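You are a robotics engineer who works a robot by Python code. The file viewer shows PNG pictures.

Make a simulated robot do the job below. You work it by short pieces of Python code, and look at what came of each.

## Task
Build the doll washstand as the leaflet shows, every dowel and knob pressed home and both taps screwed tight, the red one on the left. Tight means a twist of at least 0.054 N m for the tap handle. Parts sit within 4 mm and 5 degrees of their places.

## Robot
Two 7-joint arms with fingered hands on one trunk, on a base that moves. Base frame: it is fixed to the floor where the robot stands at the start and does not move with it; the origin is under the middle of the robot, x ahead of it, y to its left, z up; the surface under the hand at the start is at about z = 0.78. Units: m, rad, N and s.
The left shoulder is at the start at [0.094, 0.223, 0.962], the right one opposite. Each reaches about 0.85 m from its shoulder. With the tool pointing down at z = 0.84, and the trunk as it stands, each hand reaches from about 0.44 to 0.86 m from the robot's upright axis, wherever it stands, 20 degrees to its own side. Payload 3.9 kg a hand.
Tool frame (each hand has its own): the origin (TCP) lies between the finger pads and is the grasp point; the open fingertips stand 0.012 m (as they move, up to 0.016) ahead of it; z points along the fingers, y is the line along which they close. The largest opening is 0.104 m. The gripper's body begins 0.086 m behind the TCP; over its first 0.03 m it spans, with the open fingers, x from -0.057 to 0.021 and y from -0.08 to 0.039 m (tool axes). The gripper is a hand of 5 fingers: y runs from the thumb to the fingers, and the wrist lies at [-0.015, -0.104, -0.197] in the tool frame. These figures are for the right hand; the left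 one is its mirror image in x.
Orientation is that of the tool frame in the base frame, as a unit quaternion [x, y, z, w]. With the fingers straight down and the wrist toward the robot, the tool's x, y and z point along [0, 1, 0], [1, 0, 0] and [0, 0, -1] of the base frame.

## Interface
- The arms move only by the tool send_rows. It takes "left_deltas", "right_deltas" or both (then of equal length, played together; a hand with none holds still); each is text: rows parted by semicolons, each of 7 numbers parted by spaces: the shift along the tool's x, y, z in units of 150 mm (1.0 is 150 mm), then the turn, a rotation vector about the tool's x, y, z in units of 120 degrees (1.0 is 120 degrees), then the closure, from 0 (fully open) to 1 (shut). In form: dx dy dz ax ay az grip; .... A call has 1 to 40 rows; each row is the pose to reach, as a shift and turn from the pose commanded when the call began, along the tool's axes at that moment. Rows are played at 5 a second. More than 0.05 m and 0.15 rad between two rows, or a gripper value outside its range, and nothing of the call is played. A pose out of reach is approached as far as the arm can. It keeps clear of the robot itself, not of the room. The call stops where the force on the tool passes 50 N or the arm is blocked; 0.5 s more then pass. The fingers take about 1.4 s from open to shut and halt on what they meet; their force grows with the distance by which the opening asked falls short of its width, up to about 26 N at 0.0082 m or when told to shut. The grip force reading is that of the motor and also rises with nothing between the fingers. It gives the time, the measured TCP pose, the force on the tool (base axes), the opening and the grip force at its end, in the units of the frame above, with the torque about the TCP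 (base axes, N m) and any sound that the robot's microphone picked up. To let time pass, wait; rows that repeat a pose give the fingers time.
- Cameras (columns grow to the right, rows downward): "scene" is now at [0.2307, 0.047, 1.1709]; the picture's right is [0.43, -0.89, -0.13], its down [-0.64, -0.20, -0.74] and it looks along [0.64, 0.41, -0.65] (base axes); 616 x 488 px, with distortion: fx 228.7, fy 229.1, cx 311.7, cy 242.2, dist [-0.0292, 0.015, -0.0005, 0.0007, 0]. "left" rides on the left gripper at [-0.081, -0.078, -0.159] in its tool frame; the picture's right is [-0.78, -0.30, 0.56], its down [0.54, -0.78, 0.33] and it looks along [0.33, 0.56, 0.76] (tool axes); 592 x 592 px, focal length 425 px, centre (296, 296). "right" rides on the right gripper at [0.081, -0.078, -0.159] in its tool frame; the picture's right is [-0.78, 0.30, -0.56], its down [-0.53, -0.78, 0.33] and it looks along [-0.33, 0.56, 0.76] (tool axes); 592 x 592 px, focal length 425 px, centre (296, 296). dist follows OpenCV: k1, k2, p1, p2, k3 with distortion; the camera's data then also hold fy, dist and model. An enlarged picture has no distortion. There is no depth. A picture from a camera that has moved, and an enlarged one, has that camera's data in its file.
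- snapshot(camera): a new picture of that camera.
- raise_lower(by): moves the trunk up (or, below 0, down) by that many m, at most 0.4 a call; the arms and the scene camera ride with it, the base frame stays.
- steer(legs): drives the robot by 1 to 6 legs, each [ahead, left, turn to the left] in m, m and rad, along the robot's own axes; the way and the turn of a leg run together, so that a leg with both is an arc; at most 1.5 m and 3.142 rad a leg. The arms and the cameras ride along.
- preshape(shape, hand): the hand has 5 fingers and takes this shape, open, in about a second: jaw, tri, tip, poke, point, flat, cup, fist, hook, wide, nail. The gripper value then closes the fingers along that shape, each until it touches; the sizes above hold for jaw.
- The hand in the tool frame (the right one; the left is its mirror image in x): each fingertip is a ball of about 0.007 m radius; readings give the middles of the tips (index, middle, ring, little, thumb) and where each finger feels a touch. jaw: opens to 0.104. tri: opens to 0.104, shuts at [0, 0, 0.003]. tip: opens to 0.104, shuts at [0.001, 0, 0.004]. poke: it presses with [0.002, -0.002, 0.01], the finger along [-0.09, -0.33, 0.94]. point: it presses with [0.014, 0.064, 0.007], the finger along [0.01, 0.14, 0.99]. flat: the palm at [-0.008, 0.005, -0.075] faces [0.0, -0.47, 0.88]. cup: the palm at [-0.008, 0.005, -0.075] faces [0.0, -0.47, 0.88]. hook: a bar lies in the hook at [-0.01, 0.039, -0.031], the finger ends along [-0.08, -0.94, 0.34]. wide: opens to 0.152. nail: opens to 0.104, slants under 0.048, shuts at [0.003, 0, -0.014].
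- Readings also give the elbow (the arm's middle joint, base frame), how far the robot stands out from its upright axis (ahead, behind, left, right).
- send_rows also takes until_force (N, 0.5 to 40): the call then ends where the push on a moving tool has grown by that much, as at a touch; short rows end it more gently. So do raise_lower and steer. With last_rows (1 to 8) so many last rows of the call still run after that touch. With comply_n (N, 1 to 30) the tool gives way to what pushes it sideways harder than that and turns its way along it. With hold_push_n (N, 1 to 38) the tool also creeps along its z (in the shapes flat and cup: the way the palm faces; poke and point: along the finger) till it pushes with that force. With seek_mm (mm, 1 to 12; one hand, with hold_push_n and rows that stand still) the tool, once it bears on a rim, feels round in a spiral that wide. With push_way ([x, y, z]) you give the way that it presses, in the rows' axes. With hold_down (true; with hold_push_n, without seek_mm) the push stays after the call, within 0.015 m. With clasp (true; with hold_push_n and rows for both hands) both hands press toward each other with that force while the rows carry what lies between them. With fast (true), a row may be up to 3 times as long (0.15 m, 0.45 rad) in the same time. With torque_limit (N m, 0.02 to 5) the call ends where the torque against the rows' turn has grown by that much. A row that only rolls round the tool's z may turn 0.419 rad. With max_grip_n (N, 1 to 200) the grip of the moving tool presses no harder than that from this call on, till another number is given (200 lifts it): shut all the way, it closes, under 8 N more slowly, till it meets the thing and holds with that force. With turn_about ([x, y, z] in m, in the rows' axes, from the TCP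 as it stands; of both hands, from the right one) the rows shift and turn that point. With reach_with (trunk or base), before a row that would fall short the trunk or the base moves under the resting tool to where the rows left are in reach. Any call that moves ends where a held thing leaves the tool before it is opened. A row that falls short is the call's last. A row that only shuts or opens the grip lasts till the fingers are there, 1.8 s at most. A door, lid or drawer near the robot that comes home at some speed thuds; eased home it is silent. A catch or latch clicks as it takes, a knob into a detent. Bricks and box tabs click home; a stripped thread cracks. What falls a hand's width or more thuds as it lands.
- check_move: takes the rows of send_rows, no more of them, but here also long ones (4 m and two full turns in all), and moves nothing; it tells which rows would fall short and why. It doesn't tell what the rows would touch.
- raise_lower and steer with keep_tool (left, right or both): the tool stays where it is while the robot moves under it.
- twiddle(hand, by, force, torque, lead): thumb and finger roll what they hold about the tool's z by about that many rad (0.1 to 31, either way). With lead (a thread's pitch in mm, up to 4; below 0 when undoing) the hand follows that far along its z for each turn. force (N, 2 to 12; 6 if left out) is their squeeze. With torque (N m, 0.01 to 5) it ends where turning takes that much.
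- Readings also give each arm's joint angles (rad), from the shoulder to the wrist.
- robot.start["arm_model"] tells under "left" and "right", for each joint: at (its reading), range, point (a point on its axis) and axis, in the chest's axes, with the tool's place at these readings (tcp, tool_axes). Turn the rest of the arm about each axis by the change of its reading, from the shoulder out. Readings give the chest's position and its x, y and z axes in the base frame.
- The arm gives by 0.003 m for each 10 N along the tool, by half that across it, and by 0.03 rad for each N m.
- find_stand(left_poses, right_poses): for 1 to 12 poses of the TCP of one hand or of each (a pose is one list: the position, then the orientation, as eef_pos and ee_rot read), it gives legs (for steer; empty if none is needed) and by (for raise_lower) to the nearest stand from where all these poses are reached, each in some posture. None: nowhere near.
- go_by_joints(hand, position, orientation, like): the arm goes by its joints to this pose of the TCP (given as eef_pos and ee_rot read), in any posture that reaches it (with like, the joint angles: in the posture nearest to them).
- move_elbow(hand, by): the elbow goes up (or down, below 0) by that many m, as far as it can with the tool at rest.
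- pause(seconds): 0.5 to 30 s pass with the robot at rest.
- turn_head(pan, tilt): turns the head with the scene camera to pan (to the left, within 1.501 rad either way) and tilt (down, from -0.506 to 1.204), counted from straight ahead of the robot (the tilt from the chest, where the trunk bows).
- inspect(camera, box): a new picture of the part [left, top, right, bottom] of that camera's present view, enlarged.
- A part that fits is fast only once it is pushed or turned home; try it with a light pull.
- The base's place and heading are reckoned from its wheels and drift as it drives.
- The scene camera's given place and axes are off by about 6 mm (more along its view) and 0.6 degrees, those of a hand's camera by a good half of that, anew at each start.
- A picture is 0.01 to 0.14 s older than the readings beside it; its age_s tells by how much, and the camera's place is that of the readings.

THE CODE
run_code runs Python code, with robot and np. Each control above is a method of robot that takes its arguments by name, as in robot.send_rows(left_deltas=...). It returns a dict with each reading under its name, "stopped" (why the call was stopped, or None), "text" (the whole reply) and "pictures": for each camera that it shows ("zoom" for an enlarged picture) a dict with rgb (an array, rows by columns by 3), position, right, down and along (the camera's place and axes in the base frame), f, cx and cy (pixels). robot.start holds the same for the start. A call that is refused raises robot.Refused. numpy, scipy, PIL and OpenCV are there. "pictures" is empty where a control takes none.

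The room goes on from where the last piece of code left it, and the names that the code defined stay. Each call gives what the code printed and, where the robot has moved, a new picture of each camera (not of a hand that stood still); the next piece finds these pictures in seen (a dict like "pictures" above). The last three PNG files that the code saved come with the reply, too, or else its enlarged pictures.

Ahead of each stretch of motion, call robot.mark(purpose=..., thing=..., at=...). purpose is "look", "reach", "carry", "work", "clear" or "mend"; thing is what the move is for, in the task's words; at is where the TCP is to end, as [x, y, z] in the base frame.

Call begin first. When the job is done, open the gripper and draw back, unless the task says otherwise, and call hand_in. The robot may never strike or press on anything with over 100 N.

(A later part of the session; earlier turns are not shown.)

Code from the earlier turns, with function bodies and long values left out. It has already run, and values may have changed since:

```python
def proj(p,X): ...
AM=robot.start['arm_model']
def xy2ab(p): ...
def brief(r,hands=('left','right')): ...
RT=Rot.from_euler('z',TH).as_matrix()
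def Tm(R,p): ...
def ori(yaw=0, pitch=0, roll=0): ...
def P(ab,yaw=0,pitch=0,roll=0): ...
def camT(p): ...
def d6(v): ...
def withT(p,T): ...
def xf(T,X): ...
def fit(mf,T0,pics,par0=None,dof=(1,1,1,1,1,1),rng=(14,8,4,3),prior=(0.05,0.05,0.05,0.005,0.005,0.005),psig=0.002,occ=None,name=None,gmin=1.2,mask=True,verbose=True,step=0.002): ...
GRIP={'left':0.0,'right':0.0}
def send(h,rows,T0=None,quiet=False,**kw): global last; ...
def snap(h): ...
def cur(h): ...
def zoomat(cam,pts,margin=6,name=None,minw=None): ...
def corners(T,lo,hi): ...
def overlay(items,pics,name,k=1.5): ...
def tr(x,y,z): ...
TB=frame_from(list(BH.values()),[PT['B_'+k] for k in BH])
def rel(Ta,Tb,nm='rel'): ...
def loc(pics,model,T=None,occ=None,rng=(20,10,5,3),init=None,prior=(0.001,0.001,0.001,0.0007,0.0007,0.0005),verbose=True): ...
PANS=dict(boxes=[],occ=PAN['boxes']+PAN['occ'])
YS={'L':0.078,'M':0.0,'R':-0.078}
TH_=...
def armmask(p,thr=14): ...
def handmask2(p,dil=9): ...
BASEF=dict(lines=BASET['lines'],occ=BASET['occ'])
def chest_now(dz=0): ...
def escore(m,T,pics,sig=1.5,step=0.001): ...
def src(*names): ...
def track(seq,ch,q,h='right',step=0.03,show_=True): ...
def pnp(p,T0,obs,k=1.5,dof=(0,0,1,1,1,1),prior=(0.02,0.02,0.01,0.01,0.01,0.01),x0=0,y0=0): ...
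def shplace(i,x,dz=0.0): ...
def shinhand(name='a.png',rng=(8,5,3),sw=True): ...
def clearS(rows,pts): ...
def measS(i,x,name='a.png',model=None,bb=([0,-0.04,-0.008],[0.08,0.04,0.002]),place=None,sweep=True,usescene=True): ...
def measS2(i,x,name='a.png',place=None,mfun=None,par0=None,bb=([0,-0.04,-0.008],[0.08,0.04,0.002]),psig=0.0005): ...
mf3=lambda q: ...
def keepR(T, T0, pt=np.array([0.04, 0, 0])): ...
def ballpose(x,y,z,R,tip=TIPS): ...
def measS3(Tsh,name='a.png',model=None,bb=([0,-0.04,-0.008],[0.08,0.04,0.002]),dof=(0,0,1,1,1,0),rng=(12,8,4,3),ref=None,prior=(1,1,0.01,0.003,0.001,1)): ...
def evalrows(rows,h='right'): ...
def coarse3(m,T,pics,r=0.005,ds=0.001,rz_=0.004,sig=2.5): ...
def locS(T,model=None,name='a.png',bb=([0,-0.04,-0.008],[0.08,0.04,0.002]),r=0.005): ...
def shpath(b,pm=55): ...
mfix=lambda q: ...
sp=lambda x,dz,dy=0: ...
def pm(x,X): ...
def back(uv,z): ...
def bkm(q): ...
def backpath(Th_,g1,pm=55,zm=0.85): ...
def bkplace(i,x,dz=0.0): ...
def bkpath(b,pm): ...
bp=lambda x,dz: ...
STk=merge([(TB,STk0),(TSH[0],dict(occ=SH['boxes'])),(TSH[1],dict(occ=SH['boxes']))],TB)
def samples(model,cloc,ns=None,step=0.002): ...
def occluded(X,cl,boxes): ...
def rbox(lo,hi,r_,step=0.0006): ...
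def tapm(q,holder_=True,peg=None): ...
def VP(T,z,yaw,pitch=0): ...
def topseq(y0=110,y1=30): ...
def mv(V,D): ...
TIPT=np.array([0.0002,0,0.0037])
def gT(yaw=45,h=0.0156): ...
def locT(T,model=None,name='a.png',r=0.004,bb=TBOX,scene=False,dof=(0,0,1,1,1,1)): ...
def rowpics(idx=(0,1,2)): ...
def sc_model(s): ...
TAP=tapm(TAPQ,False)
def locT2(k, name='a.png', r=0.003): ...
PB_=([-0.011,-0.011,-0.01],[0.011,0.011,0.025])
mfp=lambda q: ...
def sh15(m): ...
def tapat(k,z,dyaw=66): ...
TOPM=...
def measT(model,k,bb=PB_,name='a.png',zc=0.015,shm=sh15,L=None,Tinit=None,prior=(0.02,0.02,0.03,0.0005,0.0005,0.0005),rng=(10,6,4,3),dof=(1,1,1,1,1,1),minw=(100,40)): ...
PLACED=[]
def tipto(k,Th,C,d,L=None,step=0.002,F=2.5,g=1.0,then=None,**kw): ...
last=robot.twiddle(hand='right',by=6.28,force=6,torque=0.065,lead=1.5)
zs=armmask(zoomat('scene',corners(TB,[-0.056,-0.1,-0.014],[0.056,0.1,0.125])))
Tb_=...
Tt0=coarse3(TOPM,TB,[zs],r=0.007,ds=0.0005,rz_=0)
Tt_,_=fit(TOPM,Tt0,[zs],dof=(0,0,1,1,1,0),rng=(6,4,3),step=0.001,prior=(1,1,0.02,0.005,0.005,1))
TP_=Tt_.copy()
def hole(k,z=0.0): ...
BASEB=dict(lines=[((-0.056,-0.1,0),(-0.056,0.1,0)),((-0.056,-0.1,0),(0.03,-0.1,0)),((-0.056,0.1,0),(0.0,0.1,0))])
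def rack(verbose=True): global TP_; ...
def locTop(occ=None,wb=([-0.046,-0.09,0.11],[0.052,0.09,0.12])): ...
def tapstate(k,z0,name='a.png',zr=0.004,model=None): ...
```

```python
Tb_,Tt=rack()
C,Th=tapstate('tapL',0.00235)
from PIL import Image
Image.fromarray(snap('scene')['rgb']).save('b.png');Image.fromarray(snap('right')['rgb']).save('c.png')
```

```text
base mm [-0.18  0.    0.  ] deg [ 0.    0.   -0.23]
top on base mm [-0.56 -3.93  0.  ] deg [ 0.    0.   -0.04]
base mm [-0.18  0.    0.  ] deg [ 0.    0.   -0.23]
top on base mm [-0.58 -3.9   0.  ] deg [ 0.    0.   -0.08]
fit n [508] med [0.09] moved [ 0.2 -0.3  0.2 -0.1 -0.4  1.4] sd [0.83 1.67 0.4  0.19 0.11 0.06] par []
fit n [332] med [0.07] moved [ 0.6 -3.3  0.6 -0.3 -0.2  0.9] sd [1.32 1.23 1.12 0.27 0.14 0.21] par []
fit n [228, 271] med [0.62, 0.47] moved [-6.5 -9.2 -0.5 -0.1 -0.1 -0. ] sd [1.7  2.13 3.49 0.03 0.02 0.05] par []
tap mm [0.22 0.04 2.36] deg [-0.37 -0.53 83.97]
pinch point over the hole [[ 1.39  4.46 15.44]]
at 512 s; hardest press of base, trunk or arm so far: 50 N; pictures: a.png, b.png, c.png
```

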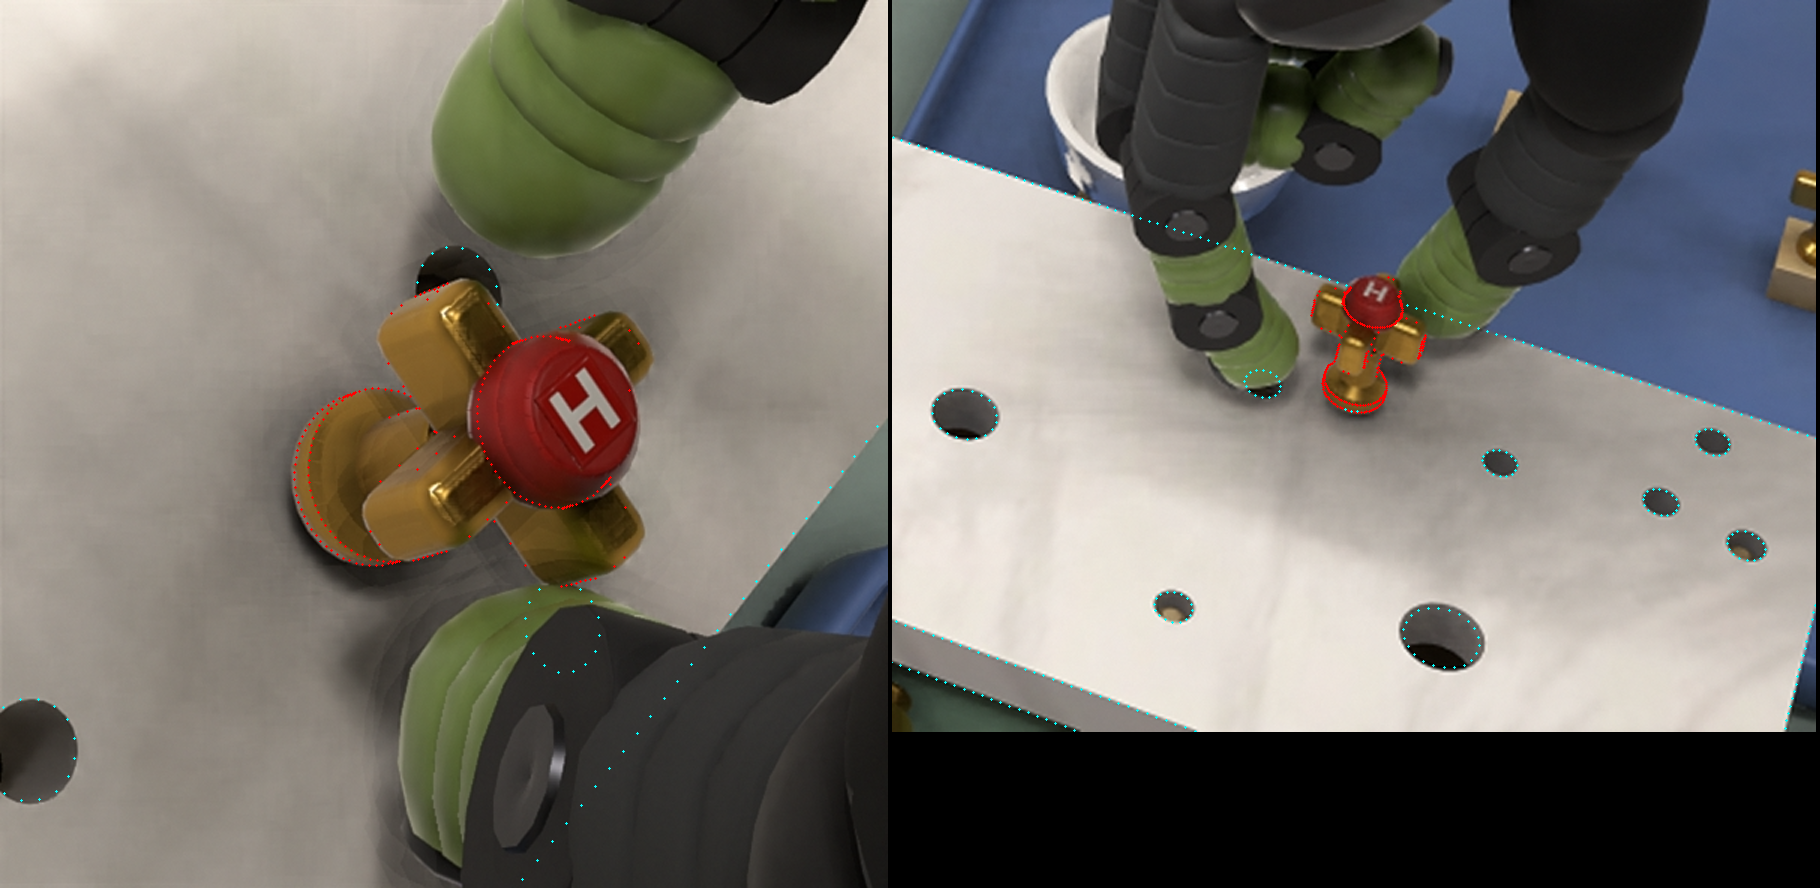

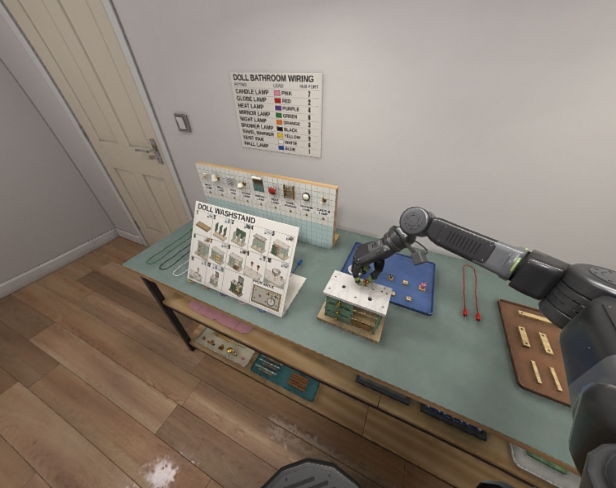

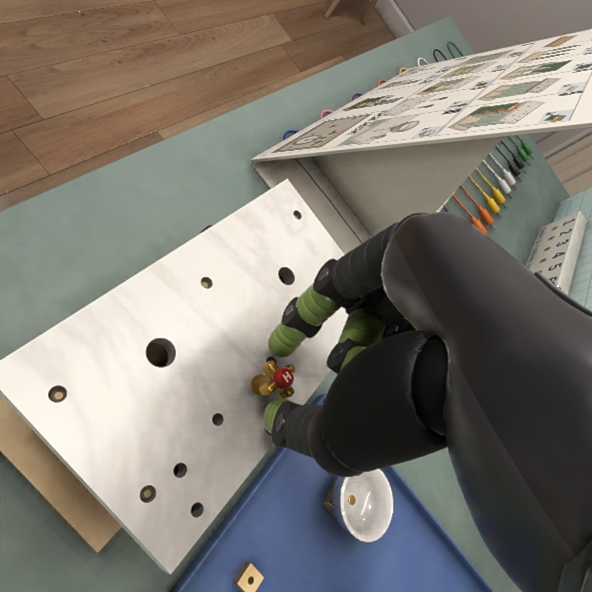

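```python
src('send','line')
def tp(k,yaw,z,base=None):
    # tool pose with the pinch point on the axis of hole k, z over the top's face
    B_=(TB if base is None else base)@tr(TH_[k][0],TH_[k][1],0.12+z);R=ori(yaw,0);return Tm(R,B_[:3,3]-R@TIPT)
ch=chest_now();q=np.array(last['right_joint angles'])
print(AM['right']['range'])
for k in ('tapL','tapR'):
    track([('%s %d'%(k,y),tp(k,y,0.0175)) for y in (128,150,170,190,128,90,45,15,0,-15,-30,-45)],ch,q)
```

```text
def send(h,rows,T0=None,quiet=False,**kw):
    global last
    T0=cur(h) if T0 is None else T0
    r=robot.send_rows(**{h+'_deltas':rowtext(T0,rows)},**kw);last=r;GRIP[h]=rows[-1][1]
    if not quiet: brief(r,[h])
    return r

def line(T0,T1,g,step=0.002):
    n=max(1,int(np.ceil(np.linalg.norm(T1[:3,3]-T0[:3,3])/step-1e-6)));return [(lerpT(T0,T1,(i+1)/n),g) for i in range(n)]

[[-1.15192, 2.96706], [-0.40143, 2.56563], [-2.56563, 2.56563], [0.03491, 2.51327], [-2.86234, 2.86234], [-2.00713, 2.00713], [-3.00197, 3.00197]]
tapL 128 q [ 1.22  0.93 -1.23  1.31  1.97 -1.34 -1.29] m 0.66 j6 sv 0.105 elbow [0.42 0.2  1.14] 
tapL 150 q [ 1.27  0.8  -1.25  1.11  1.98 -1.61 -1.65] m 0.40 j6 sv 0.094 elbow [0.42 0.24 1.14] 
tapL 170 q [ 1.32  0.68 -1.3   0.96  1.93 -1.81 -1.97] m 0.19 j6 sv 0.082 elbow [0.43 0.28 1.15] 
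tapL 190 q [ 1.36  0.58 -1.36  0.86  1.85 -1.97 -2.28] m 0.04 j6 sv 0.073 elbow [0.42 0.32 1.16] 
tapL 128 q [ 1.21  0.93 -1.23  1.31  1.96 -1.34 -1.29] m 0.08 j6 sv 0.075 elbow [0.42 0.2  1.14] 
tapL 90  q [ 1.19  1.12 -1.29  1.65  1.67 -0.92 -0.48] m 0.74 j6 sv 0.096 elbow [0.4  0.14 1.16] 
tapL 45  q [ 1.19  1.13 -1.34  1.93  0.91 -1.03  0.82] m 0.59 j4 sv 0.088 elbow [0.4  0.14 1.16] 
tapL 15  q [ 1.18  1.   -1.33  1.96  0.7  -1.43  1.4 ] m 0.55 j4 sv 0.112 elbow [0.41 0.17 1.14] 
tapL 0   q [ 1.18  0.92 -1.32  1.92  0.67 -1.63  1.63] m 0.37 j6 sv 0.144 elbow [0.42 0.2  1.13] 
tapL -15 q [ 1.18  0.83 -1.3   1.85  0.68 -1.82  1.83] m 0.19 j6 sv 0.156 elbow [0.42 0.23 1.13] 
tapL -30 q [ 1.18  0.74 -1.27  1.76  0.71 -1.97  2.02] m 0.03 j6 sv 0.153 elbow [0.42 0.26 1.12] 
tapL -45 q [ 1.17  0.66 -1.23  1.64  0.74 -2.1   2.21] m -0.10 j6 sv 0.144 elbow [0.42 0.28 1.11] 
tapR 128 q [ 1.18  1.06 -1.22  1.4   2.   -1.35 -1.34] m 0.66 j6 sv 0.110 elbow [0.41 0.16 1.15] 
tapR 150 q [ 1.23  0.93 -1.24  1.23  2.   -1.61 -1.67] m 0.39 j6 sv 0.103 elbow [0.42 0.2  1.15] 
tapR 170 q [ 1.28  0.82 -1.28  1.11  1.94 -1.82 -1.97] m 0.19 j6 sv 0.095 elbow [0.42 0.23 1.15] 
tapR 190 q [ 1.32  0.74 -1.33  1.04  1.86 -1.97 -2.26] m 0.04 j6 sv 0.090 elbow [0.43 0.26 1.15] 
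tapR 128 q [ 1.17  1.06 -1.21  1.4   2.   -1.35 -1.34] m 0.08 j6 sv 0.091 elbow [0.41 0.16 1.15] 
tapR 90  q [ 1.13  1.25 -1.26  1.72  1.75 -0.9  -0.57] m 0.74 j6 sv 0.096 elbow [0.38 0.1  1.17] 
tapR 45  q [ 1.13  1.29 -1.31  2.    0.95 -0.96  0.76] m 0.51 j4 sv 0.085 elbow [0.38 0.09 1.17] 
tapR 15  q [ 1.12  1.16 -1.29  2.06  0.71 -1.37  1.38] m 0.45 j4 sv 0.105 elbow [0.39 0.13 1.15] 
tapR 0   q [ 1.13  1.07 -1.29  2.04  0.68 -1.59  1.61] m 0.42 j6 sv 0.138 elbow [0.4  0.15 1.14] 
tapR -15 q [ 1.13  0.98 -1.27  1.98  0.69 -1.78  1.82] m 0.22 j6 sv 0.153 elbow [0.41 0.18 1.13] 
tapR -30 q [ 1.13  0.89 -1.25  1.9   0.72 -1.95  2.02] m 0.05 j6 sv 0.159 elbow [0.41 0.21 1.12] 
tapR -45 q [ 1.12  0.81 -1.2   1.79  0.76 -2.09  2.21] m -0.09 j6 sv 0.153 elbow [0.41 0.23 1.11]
at 512 s; hardest press of base, trunk or arm so far: 50 N; pictures: none, as the robot has not moved
```

```python
def ease(n): 
    s=np.arange(1,n+1)/n;return 0.5*s+0.5*(0.5-0.5*np.cos(np.pi*s))
def pinchT(p,yaw): R=ori(yaw,0);return Tm(R,np.asarray(p)-R@TIPT)
def arcrows(p0,y0,p1,y1,g,n,g0=None):
    out=[]
    for i,s in enumerate(ease(n)):
        gg=g if g0 is None else g0+(g-g0)*(i+1)/n
        out.append((pinchT(np.asarray(p0)*(1-s)+np.asarray(p1)*s,y0+(y1-y0)*s),gg))
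    return out
def yawof(T):
    y=RT.T@T[:3,1];return np.degrees(np.arctan2(y[1],y[0]))
T0=C@cur('right');print(yawof(T0),yawof(ori(110,0)@np.eye(3) if False else P([0,0,0],110)))
pnow=xf(T0,TIPT[None])[0];ptap=hole('tapL',0.00235+0.0152)[:3,3]
pn=(TB@tr(*TH_['tapL'],0.12+0.00195+0.0152))[:3,3]
print(xy2ab(pnow),xy2ab(ptap),xy2ab(pn))
GRIP['right']=0.87
rows=arcrows(pnow,yawof(T0),ptap,128,0.82,3)
rows+=[(rows[-1][0],1.0)]*3
rows+=arcrows(ptap,128,pn,38,1.0,10)
rows+=[rows[-1]]
print(evalrows(rows))
robot.mark(purpose='work',thing='red tap',at=[float(v) for v in rows[-1][0][:3,3]])
r=send('right',rows,T0,max_grip_n=7);TC=rows[-1][0];print(r['right_fingertips'])
Tb_,Tt=rack()
C,Th=tapstate('tapL',0.00195)
```

```text
109.70840252685414 109.99999999999999
[0.5151 0.5194 0.9316] [0.5136 0.515  0.9337] [0.5145 0.519  0.9333]
(np.float64(0.5657148846006643), np.float64(1.1447346450124385), np.float64(0.3526825247792925), array([ 1.1907,  1.1094, -1.3458,  1.9476,  0.8369, -1.1088,  0.9799]))
t 516.3 stopped: None base [-0.1534, 0.4119, 0.927]
right pos [0.3696, 0.6286, 0.9377] ab [0.5136 0.5176 0.9377] q [0.325, 0.946, -0.001, -0.001] F [0.2, -0.6, -0.5] M [-0.02, 0.0, 0.03] open 0.006 gf 3.1 j [1.173, 1.119, -1.319, 1.957, 0.84, -1.117, 0.976]
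  > right_touch: [[0.0003, 0.0072, 0.0037], -, -, -, [0.0023, -0.0076, 0.003]]
  > right joints allow a turn about the tool's z of: [2.269, -3.491]
  > hardest press of base, trunk or arm so far: 50 N
  > stops so far: 1
[[0.0005, 0.011, 0.0038], [-0.0081, -0.0026, -0.0541], [-0.0253, -0.0061, -0.0611], [-0.0374, -0.0064, -0.0671], [-0.0007, -0.0117, 0.0028]]
base mm [-0.04  0.    0.  ] deg [ 0.    0.   -0.22]
top on base mm [-0.55  0.19  0.  ] deg [ 0.    0.   -0.06]
base mm [-0.04  0.    0.  ] deg [ 0.    0.   -0.22]
top on base mm [-0.56  0.17  0.  ] deg [ 0.    0.   -0.06]
fit n [557] med [0.06] moved [-1.6 -1.1  0.4  0.4 -0.9 -0.4] sd [1.12 1.22 0.44 0.16 0.1  0.06] par []
fit n [321] med [0.07] moved [ 0.6 -2.4  0.6 -0.4 -0.2  0.8] sd [1.26 1.36 1.09 0.27 0.14 0.21] par []
fit n [227, 197] med [0.67, 0.62] moved [-17.    3.1 -22.6  -0.1   0.2   0.4] sd [3.28 1.52 3.88 0.01 0.13 0.19] par []
tap mm [ 0.06 -0.2   2.19] deg [-0.98  0.17 85.7 ]
pinch point over the hole [[ 0.1  -0.31 17.76]]
at 516 s; hardest press of base, trunk or arm so far: 50 N; pictures: scene, right, a.png
```

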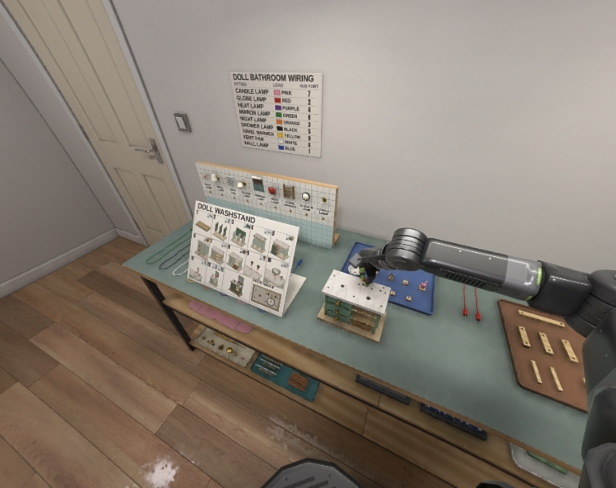

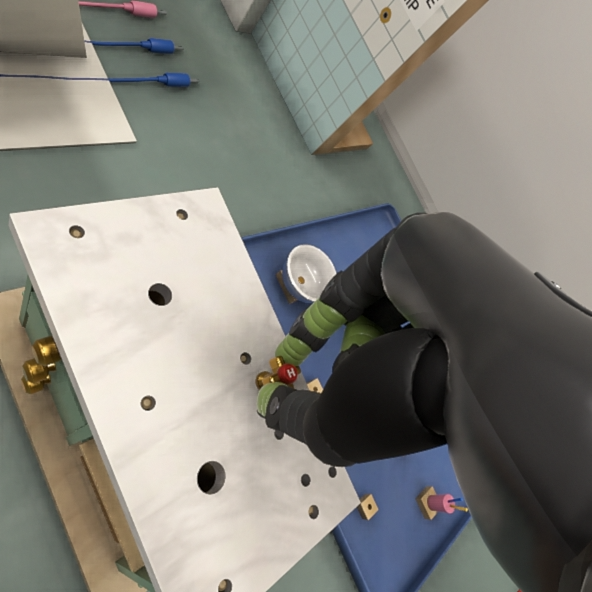

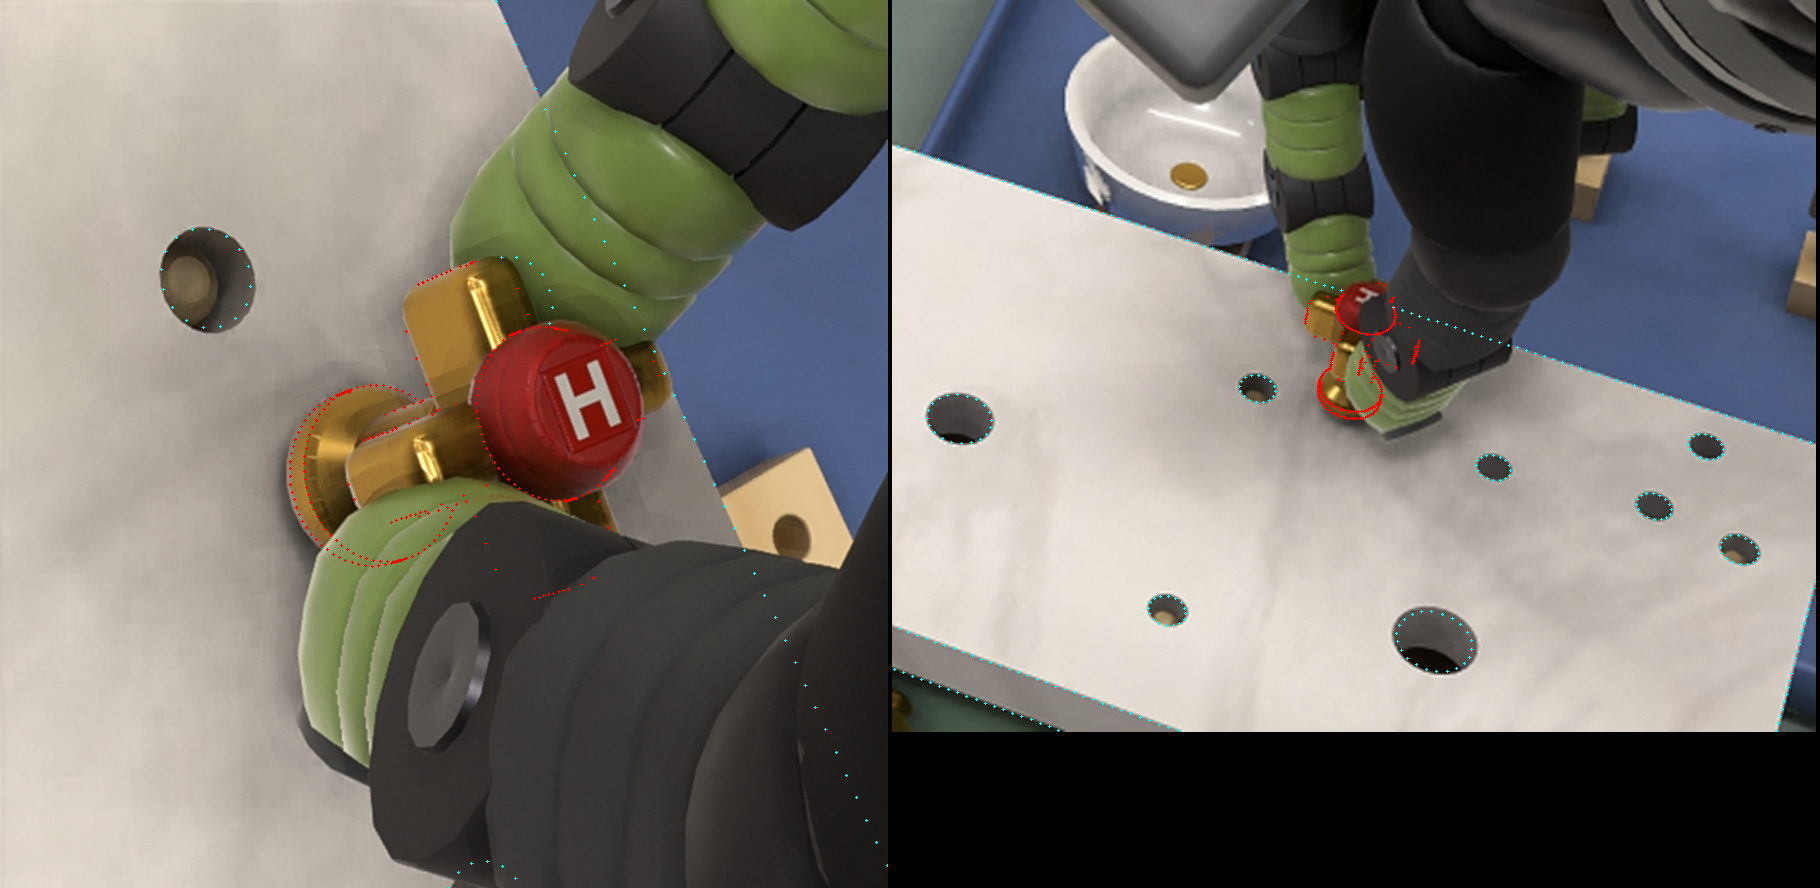

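```python
def axisp(k,z): return (TB@tr(*TH_[k],0.12+z+0.0152))[:3,3]
def cycle(k,z,y0=128,y1=38,dz=0.0003,n=8,yprev=None,go_=0.77):
    p=axisp(k,z);yp=y1 if yprev is None else yprev
    rows=[(pinchT(p,yp),go_)]+arcrows(p,yp,p,y0,go_,6)+[(pinchT(p,y0),1.0)]*2
    return rows+arcrows(p,y0,axisp(k,z-dz),y1,1.0,n)
rows=cycle('tapL',0.0018)+cycle('tapL',0.0015);rows+=[rows[-1]]
print(len(rows),evalrows(rows))
r=send('right',rows,TC,max_grip_n=8,torque_limit=0.08);TC=rows[-1][0];print(r['right_fingertips'])
C,Th=tapstate('tapL',0.0015)
```

```text
35 (np.float64(0.5710136949688225), np.float64(1.1493744122566123), np.float64(0.592613164988161), array([ 1.3098,  1.1179, -1.4947,  1.9418,  0.8529, -1.0606,  1.0185]))
t 527.8 stopped: None base [-0.1534, 0.4119, 0.927]
right pos [0.3711, 0.6295, 0.9377] ab [0.5153 0.5181 0.9377] q [0.323, 0.946, 0.0, -0.002] F [1.5, -0.3, -0.4] M [0.02, -0.04, 0.01] open 0.0104 gf 3.3 j [1.243, 1.129, -1.407, 1.955, 0.852, -1.084, 0.995]
  > right_touch: [[0.0001, 0.006, 0.0032], -, -, -, [0.001, -0.0089, 0.0026]]
  > right joints allow a turn about the tool's z of: [2.269, -3.491]
  > hardest press of base, trunk or arm so far: 50 N
  > stops so far: 1
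[[0.0007, 0.0095, 0.0051], [-0.008, -0.003, -0.0583], [-0.0248, -0.0051, -0.0652], [-0.0369, -0.0054, -0.0698], [0.0003, -0.0126, 0.0019]]
base mm [-0.13  0.    0.  ] deg [ 0.    0.   -0.22]
top on base mm [-0.54 -0.75  0.  ] deg [ 0.    0.   -0.12]
fit n [542] med [0.06] moved [-0.9 -0.8  0.1  0.1  0.3  0.5] sd [1.07 1.18 0.43 0.15 0.09 0.06] par []
fit n [325] med [0.07] moved [ 0.9 -2.3  1.  -0.3 -0.2  0.7] sd [1.39 1.34 1.17 0.26 0.15 0.2 ] par []
fit n [192, 218] med [0.76, 0.82] moved [ -0.1  24.4 -30.    0.1  -0.2  -0.1] sd [1.81 4.01 6.04 0.13 0.03 0.2 ] par []
tap mm [-0.24 -0.19  0.15] deg [-0.03  1.4   4.28]
pinch point over the hole [[ 0.8   0.27 16.56]]
at 528 s; hardest press of base, trunk or arm so far: 50 N; pictures: scene, right, a.png
```

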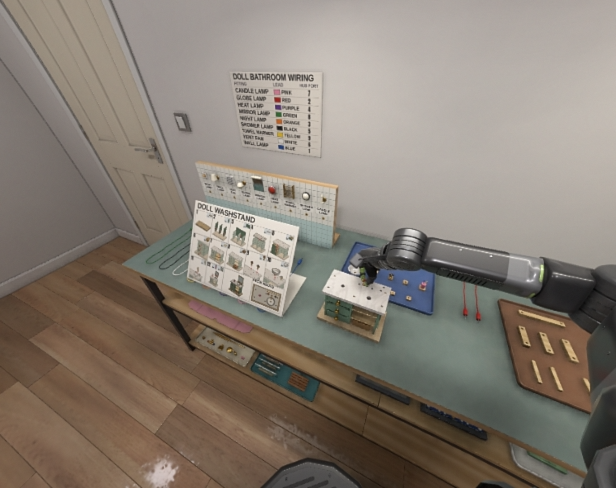

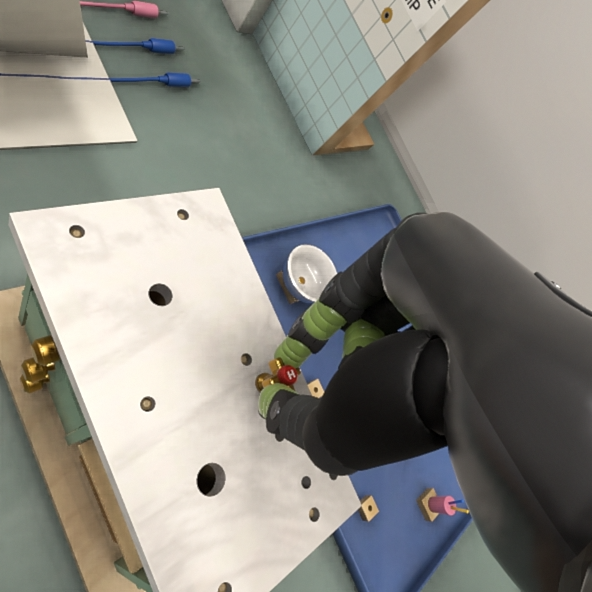

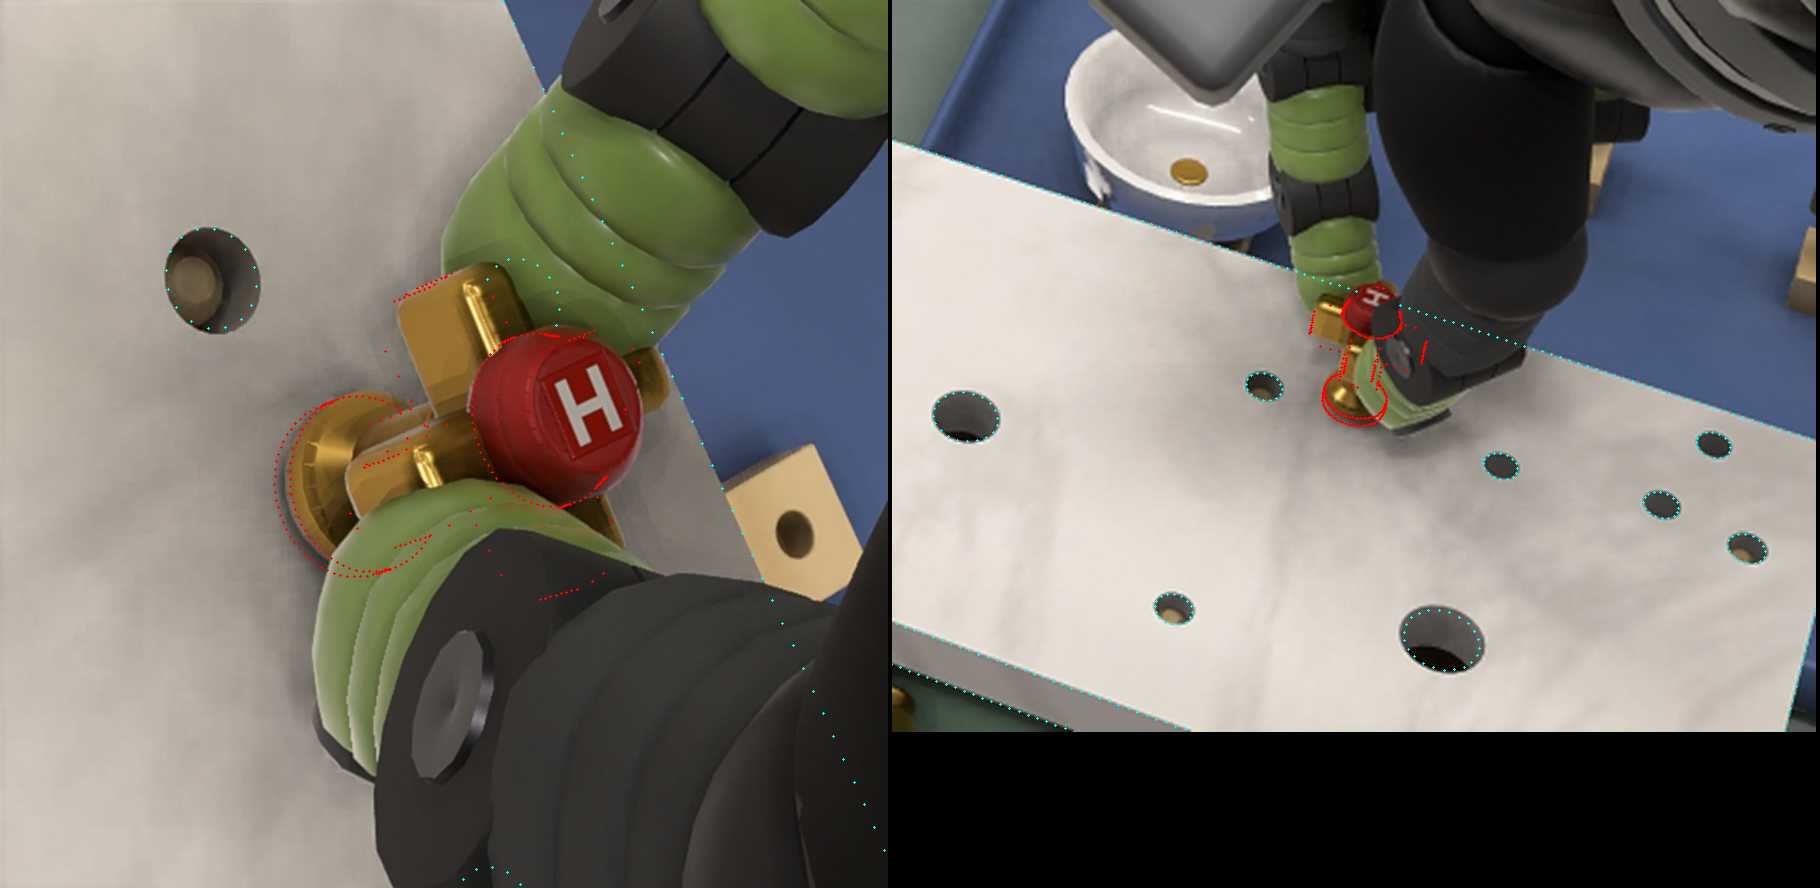

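```python
C,Th=tapstate('tapL',0.0015,zr=0.0007)
```

```text
base mm [-0.12  0.    0.  ] deg [ 0.    0.   -0.22]
top on base mm [-0.57 -0.75  0.  ] deg [ 0.    0.   -0.09]
fit n [539] med [0.07] moved [-0.6 -1.1 -0.2  0.2  0.3  0.5] sd [1.02 1.24 0.42 0.16 0.09 0.06] par []
fit n [317] med [0.08] moved [ 1.  -2.4  0.6 -0.3 -0.2  0.7] sd [1.45 1.37 1.21 0.27 0.16 0.21] par []
fit n [181, 206] med [0.56, 0.5] moved [ -2.5  -3.2 -64.3  -0.1  -0.1   0.2] sd [1.45 2.41 4.18 0.11 0.02 0.16] par []
tap mm [-0.04 -0.16  1.2 ] deg [-0.14 -0.19 -0.69]
pinch point over the hole [[ 0.82  0.28 16.54]]
at 528 s; hardest press of base, trunk or arm so far: 50 N; pictures: a.png
```

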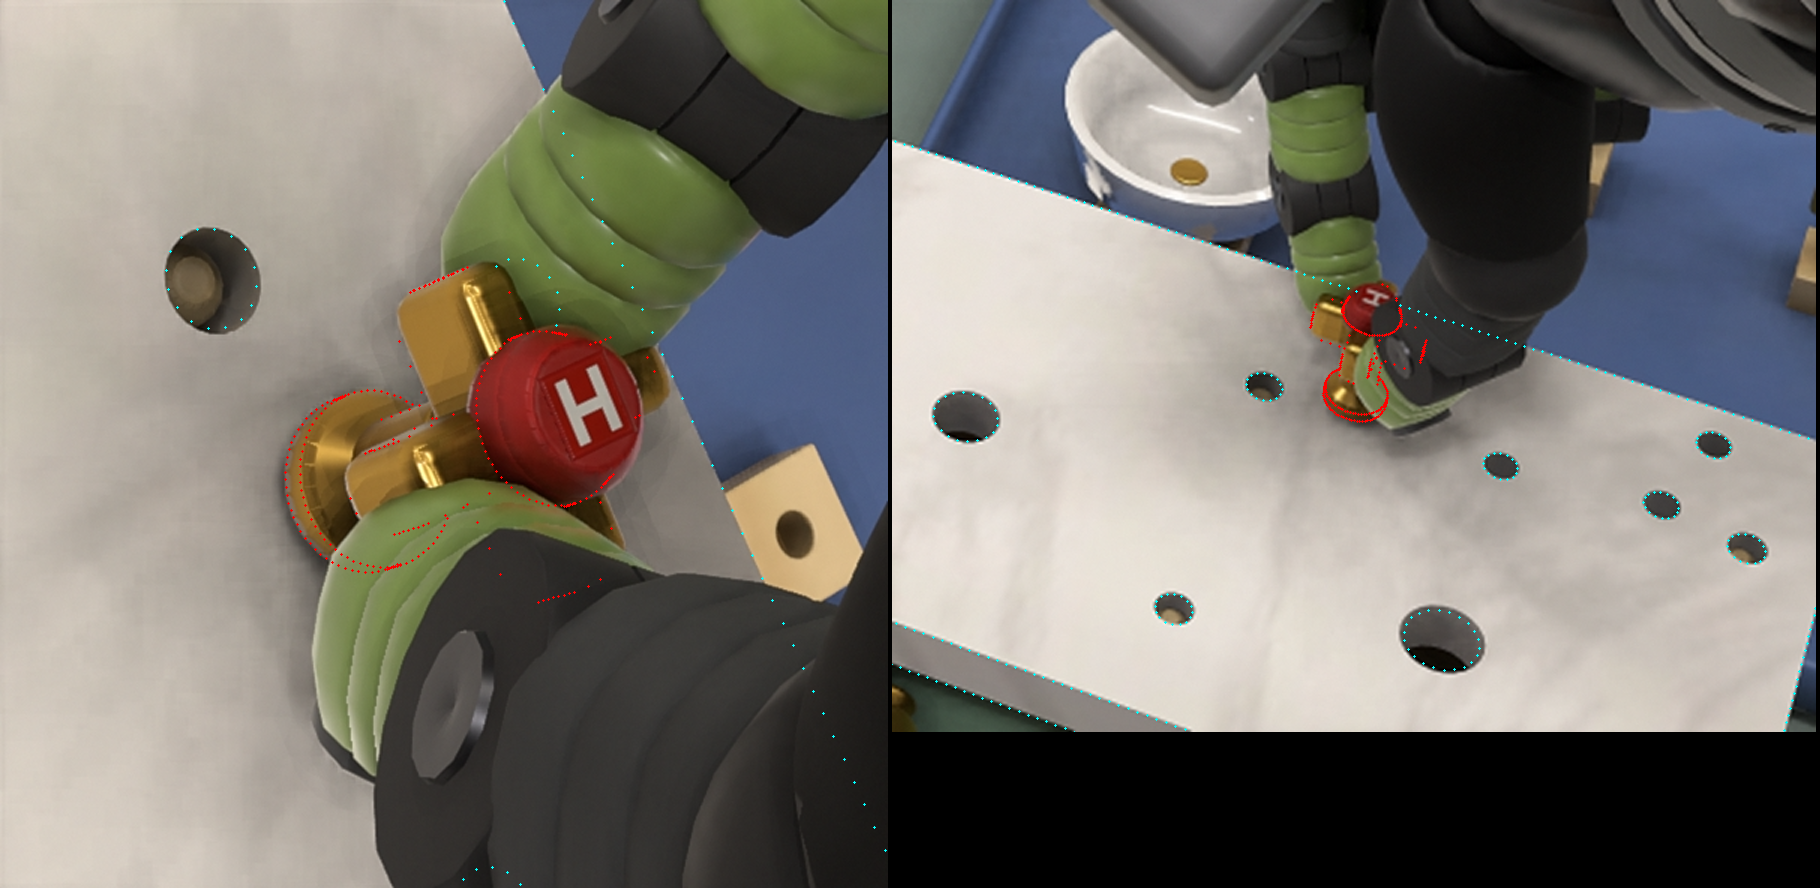

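```python
AOFF=np.array([-0.00055,0.0003,0])
def axisp(k,z): return (TB@tr(TH_[k][0]+AOFF[0],TH_[k][1]+AOFF[1],0.12+z+0.0152))[:3,3]
T0=C@cur('right');rel(TC,T0,'cmd vs seen')
T0=Tm(TC[:3,:3],T0[:3,3])
rows=cycle('tapL',0.0012,y0=130,y1=40,yprev=38)+cycle('tapL',0.0008,y0=130,y1=40,n=13);rows+=[rows[-1]]
print(len(rows),evalrows(rows))
r=send('right',rows,T0,max_grip_n=8,torque_limit=0.06);TC=rows[-1][0];print(r['right_fingertips'])
C,Th=tapstate('tapL',0.0005,zr=0.0007)
```

```text
cmd vs seen mm [-0.53 -0.35 -0.14] deg [0.11 0.23 0.04]
40 (np.float64(0.565789756483275), np.float64(1.1556798977069749), np.float64(0.6054188287575197), array([ 1.389 ,  1.1285, -1.5883,  1.9418,  0.881 , -1.0113,  1.0008]))
t 539.1 stopped: None base [-0.1534, 0.4119, 0.927]
right pos [0.3698, 0.6297, 0.9358] ab [0.5141 0.5186 0.9358] q [0.308, 0.951, 0.004, 0.0] F [3.0, 0.9, -0.8] M [0.02, -0.03, 0.04] open 0.0073 gf 7.9 j [1.293, 1.136, -1.477, 1.953, 0.859, -1.037, 0.986]
  > right_touch: [[0.0007, 0.0064, 0.0047], -, -, -, [0.0021, -0.0077, 0.0034]]
  > right joints allow a turn about the tool's z of: [2.269, -3.491]
  > hardest press of base, trunk or arm so far: 50 N
  > stops so far: 1
[[0.0014, 0.0087, 0.0043], [-0.009, -0.0024, -0.0577], [-0.0244, -0.0043, -0.0658], [-0.0369, -0.0051, -0.0713], [-0.0003, -0.0119, 0.0033]]
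base mm [-0.3  0.   0. ] deg [ 0.    0.   -0.22]
top on base mm [-0.62  0.58  0.  ] deg [ 0.    0.   -0.07]
fit n [550] med [0.06] moved [-1.5 -4.9 -9.3  0.6  0.3 -0.1] sd [1.1  1.25 0.44 0.16 0.09 0.06] par []
fit n [332] med [0.06] moved [ 0.1 -2.2  0.4 -0.5 -0.3  1.1] sd [1.2  1.27 1.04 0.26 0.13 0.2 ] par []
fit n [191, 175] med [0.94, 0.76] moved [  4.6  33.2 -31.3   0.   -0.1  -0.1] sd [2.29 4.01 4.   0.13 0.02 0.19] par []
tap mm [-0.45 -0.08 -0.26] deg [0.23 1.91 4.21]
pinch point over the hole [[ 0.8  -0.   15.53]]
at 539 s; hardest press of base, trunk or arm so far: 50 N; pictures: scene, right, a.png
```

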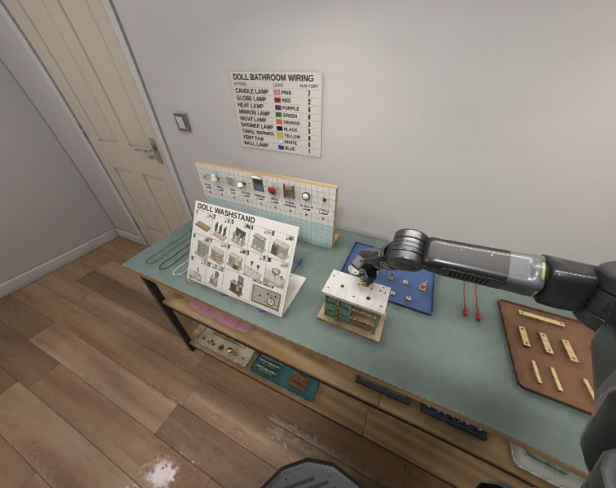

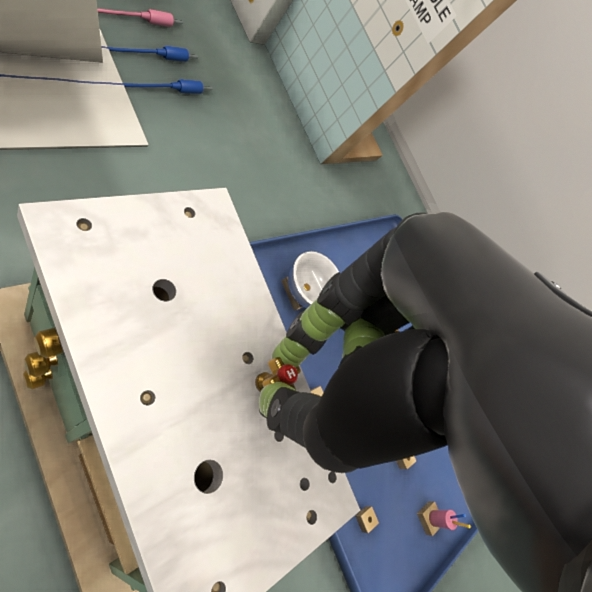

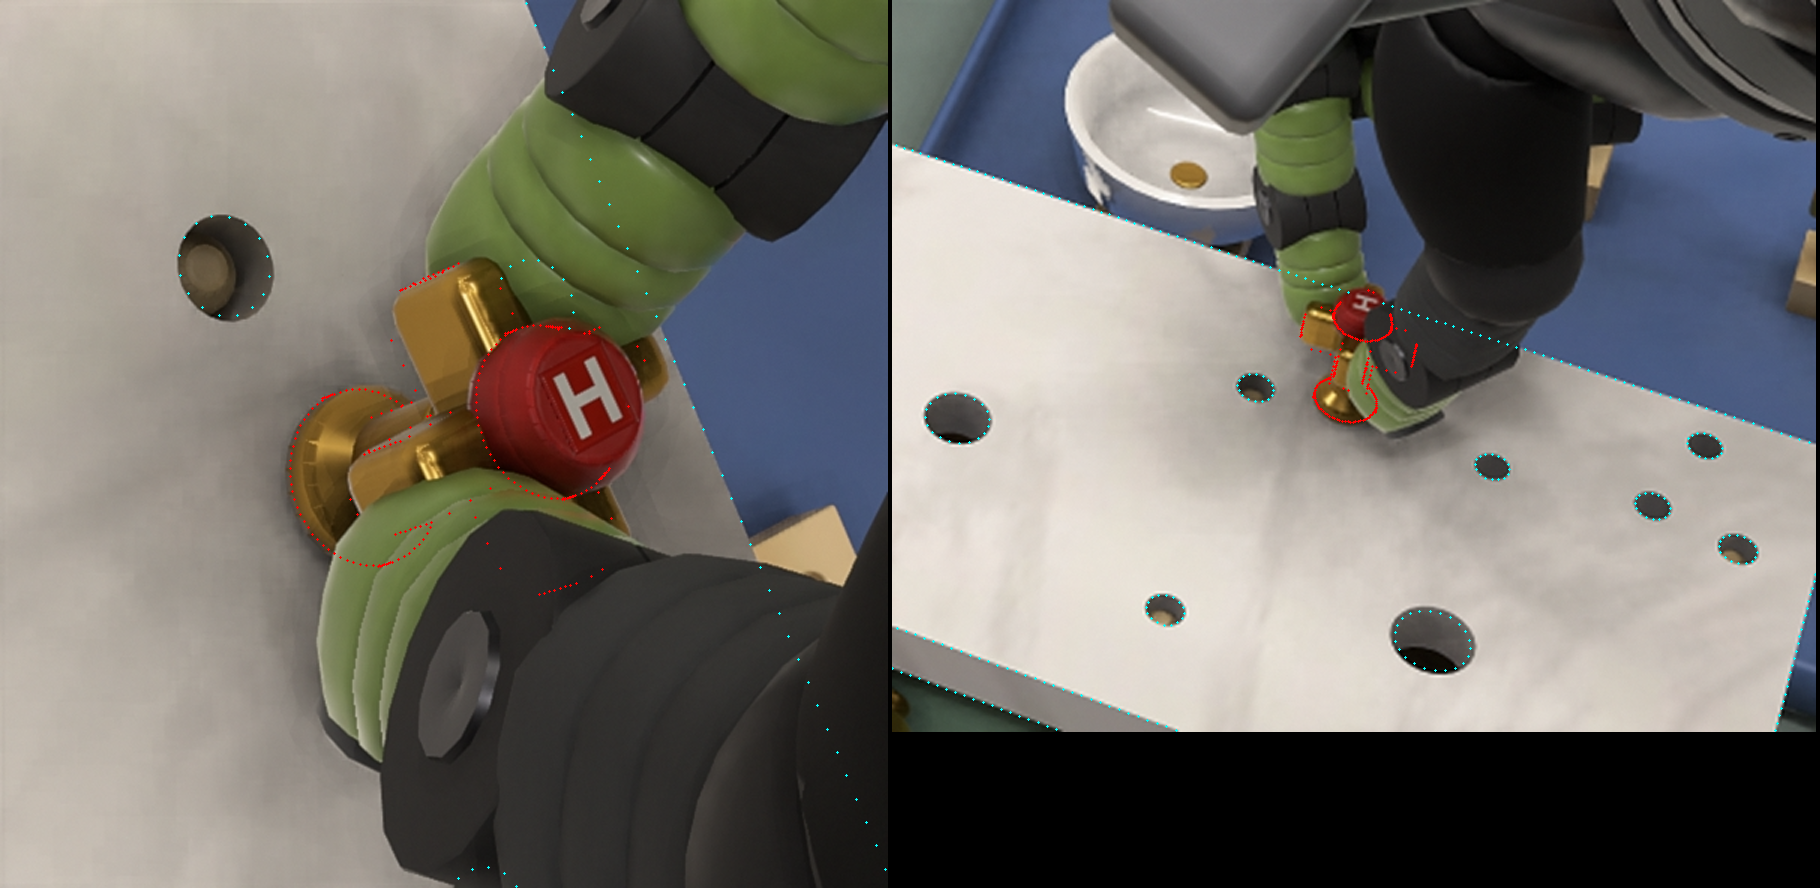

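```python
import cv2, io, contextlib
from scipy import ndimage as ndi
def capz(k,z0,col='r',name='a.png',verbose=True):
    with contextlib.redirect_stdout(io.StringIO()): zw,C,zs,Cs=locTop(occ=[(hole(k,z0),TAP)]+PLACED)
    if verbose: rel(TB,TP_,'top')
    cb=corners(hole(k,z0),*PB_);outs=[];pics=[]
    for cam,Cc,mw in (('right',C,100),('scene',Cs,40)):
        z=zoomat(cam,xf(np.linalg.inv(Cc),cb),minw=mw,margin=2);z=withT(z,Cc@camT(z));im=z['rgb'].astype(float);pics.append(z)
        R_,G_,B_=im[...,0],im[...,1],im[...,2]
        m=(R_>1.9*G_)&(R_>1.9*B_)&(R_>50)&(G_<1.35*B_+6) if col=='r' else (B_>1.7*R_)&(B_>1.25*G_)&(B_>50)
        c=proj(z,hole(k,z0+0.0228)[:3,3][None])[0];e=proj(z,hole(k,z0+0.0228)[:3,3][None]+z['right']*0.0045)[0];rad=np.linalg.norm(e-c)
        yy,xx=np.mgrid[:m.shape[0],:m.shape[1]];near=(xx-c[0])**2+(yy-c[1])**2<(0.85*rad)**2
        ch_=G_ if col=='r' else R_
        lab,n=ndi.label((ch_>0.5*(np.percentile(ch_[near],97)+np.percentile(ch_[near],20)))&near)
        if n==0: continue
        i=np.argmax(ndi.sum(lab>0,lab,range(1,n+1)))+1;cy,cx=ndi.center_of_mass(lab==i)
        zz=np.arange(-0.002,0.008,0.00002);pp=proj(z,np.array([hole(k,v+0.0228)[:3,3] for v in zz]));d=np.hypot(pp[:,0]-cx,pp[:,1]-cy);j=d.argmin()
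        print(cam,'letter height -22.8 =',round(zz[j]*1000,2),'miss mm',round(d[j]/rad*4.5,2),'area',round((lab==i).sum()/rad**2*4.5**2,1));outs.append(zz[j])
    overlay([(hole(k,outs[0]),dict(lathes=TAP['lathes'],occ=TAP['occ'][:1])),(TP_,TOPM)],pics,name,k=1.5)
    print('pinch point over the hole',(xf(np.linalg.inv(hole(k))@C@cur('right'),TIPT[None])*1000).round(2))
    return C,outs
C,o=capz('tapL',0.0004)
```

```text
top mm [-0.92  0.59  0.  ] deg [ 0.    0.   -0.29]
right letter height -22.8 = 1.04 miss mm 0.11 area 5.2
scene letter height -22.8 = 1.02 miss mm 0.18 area 4.2
pinch point over the hole [[ 0.8   0.01 15.53]]
at 539 s; hardest press of base, trunk or arm so far: 50 N; pictures: a.png
```

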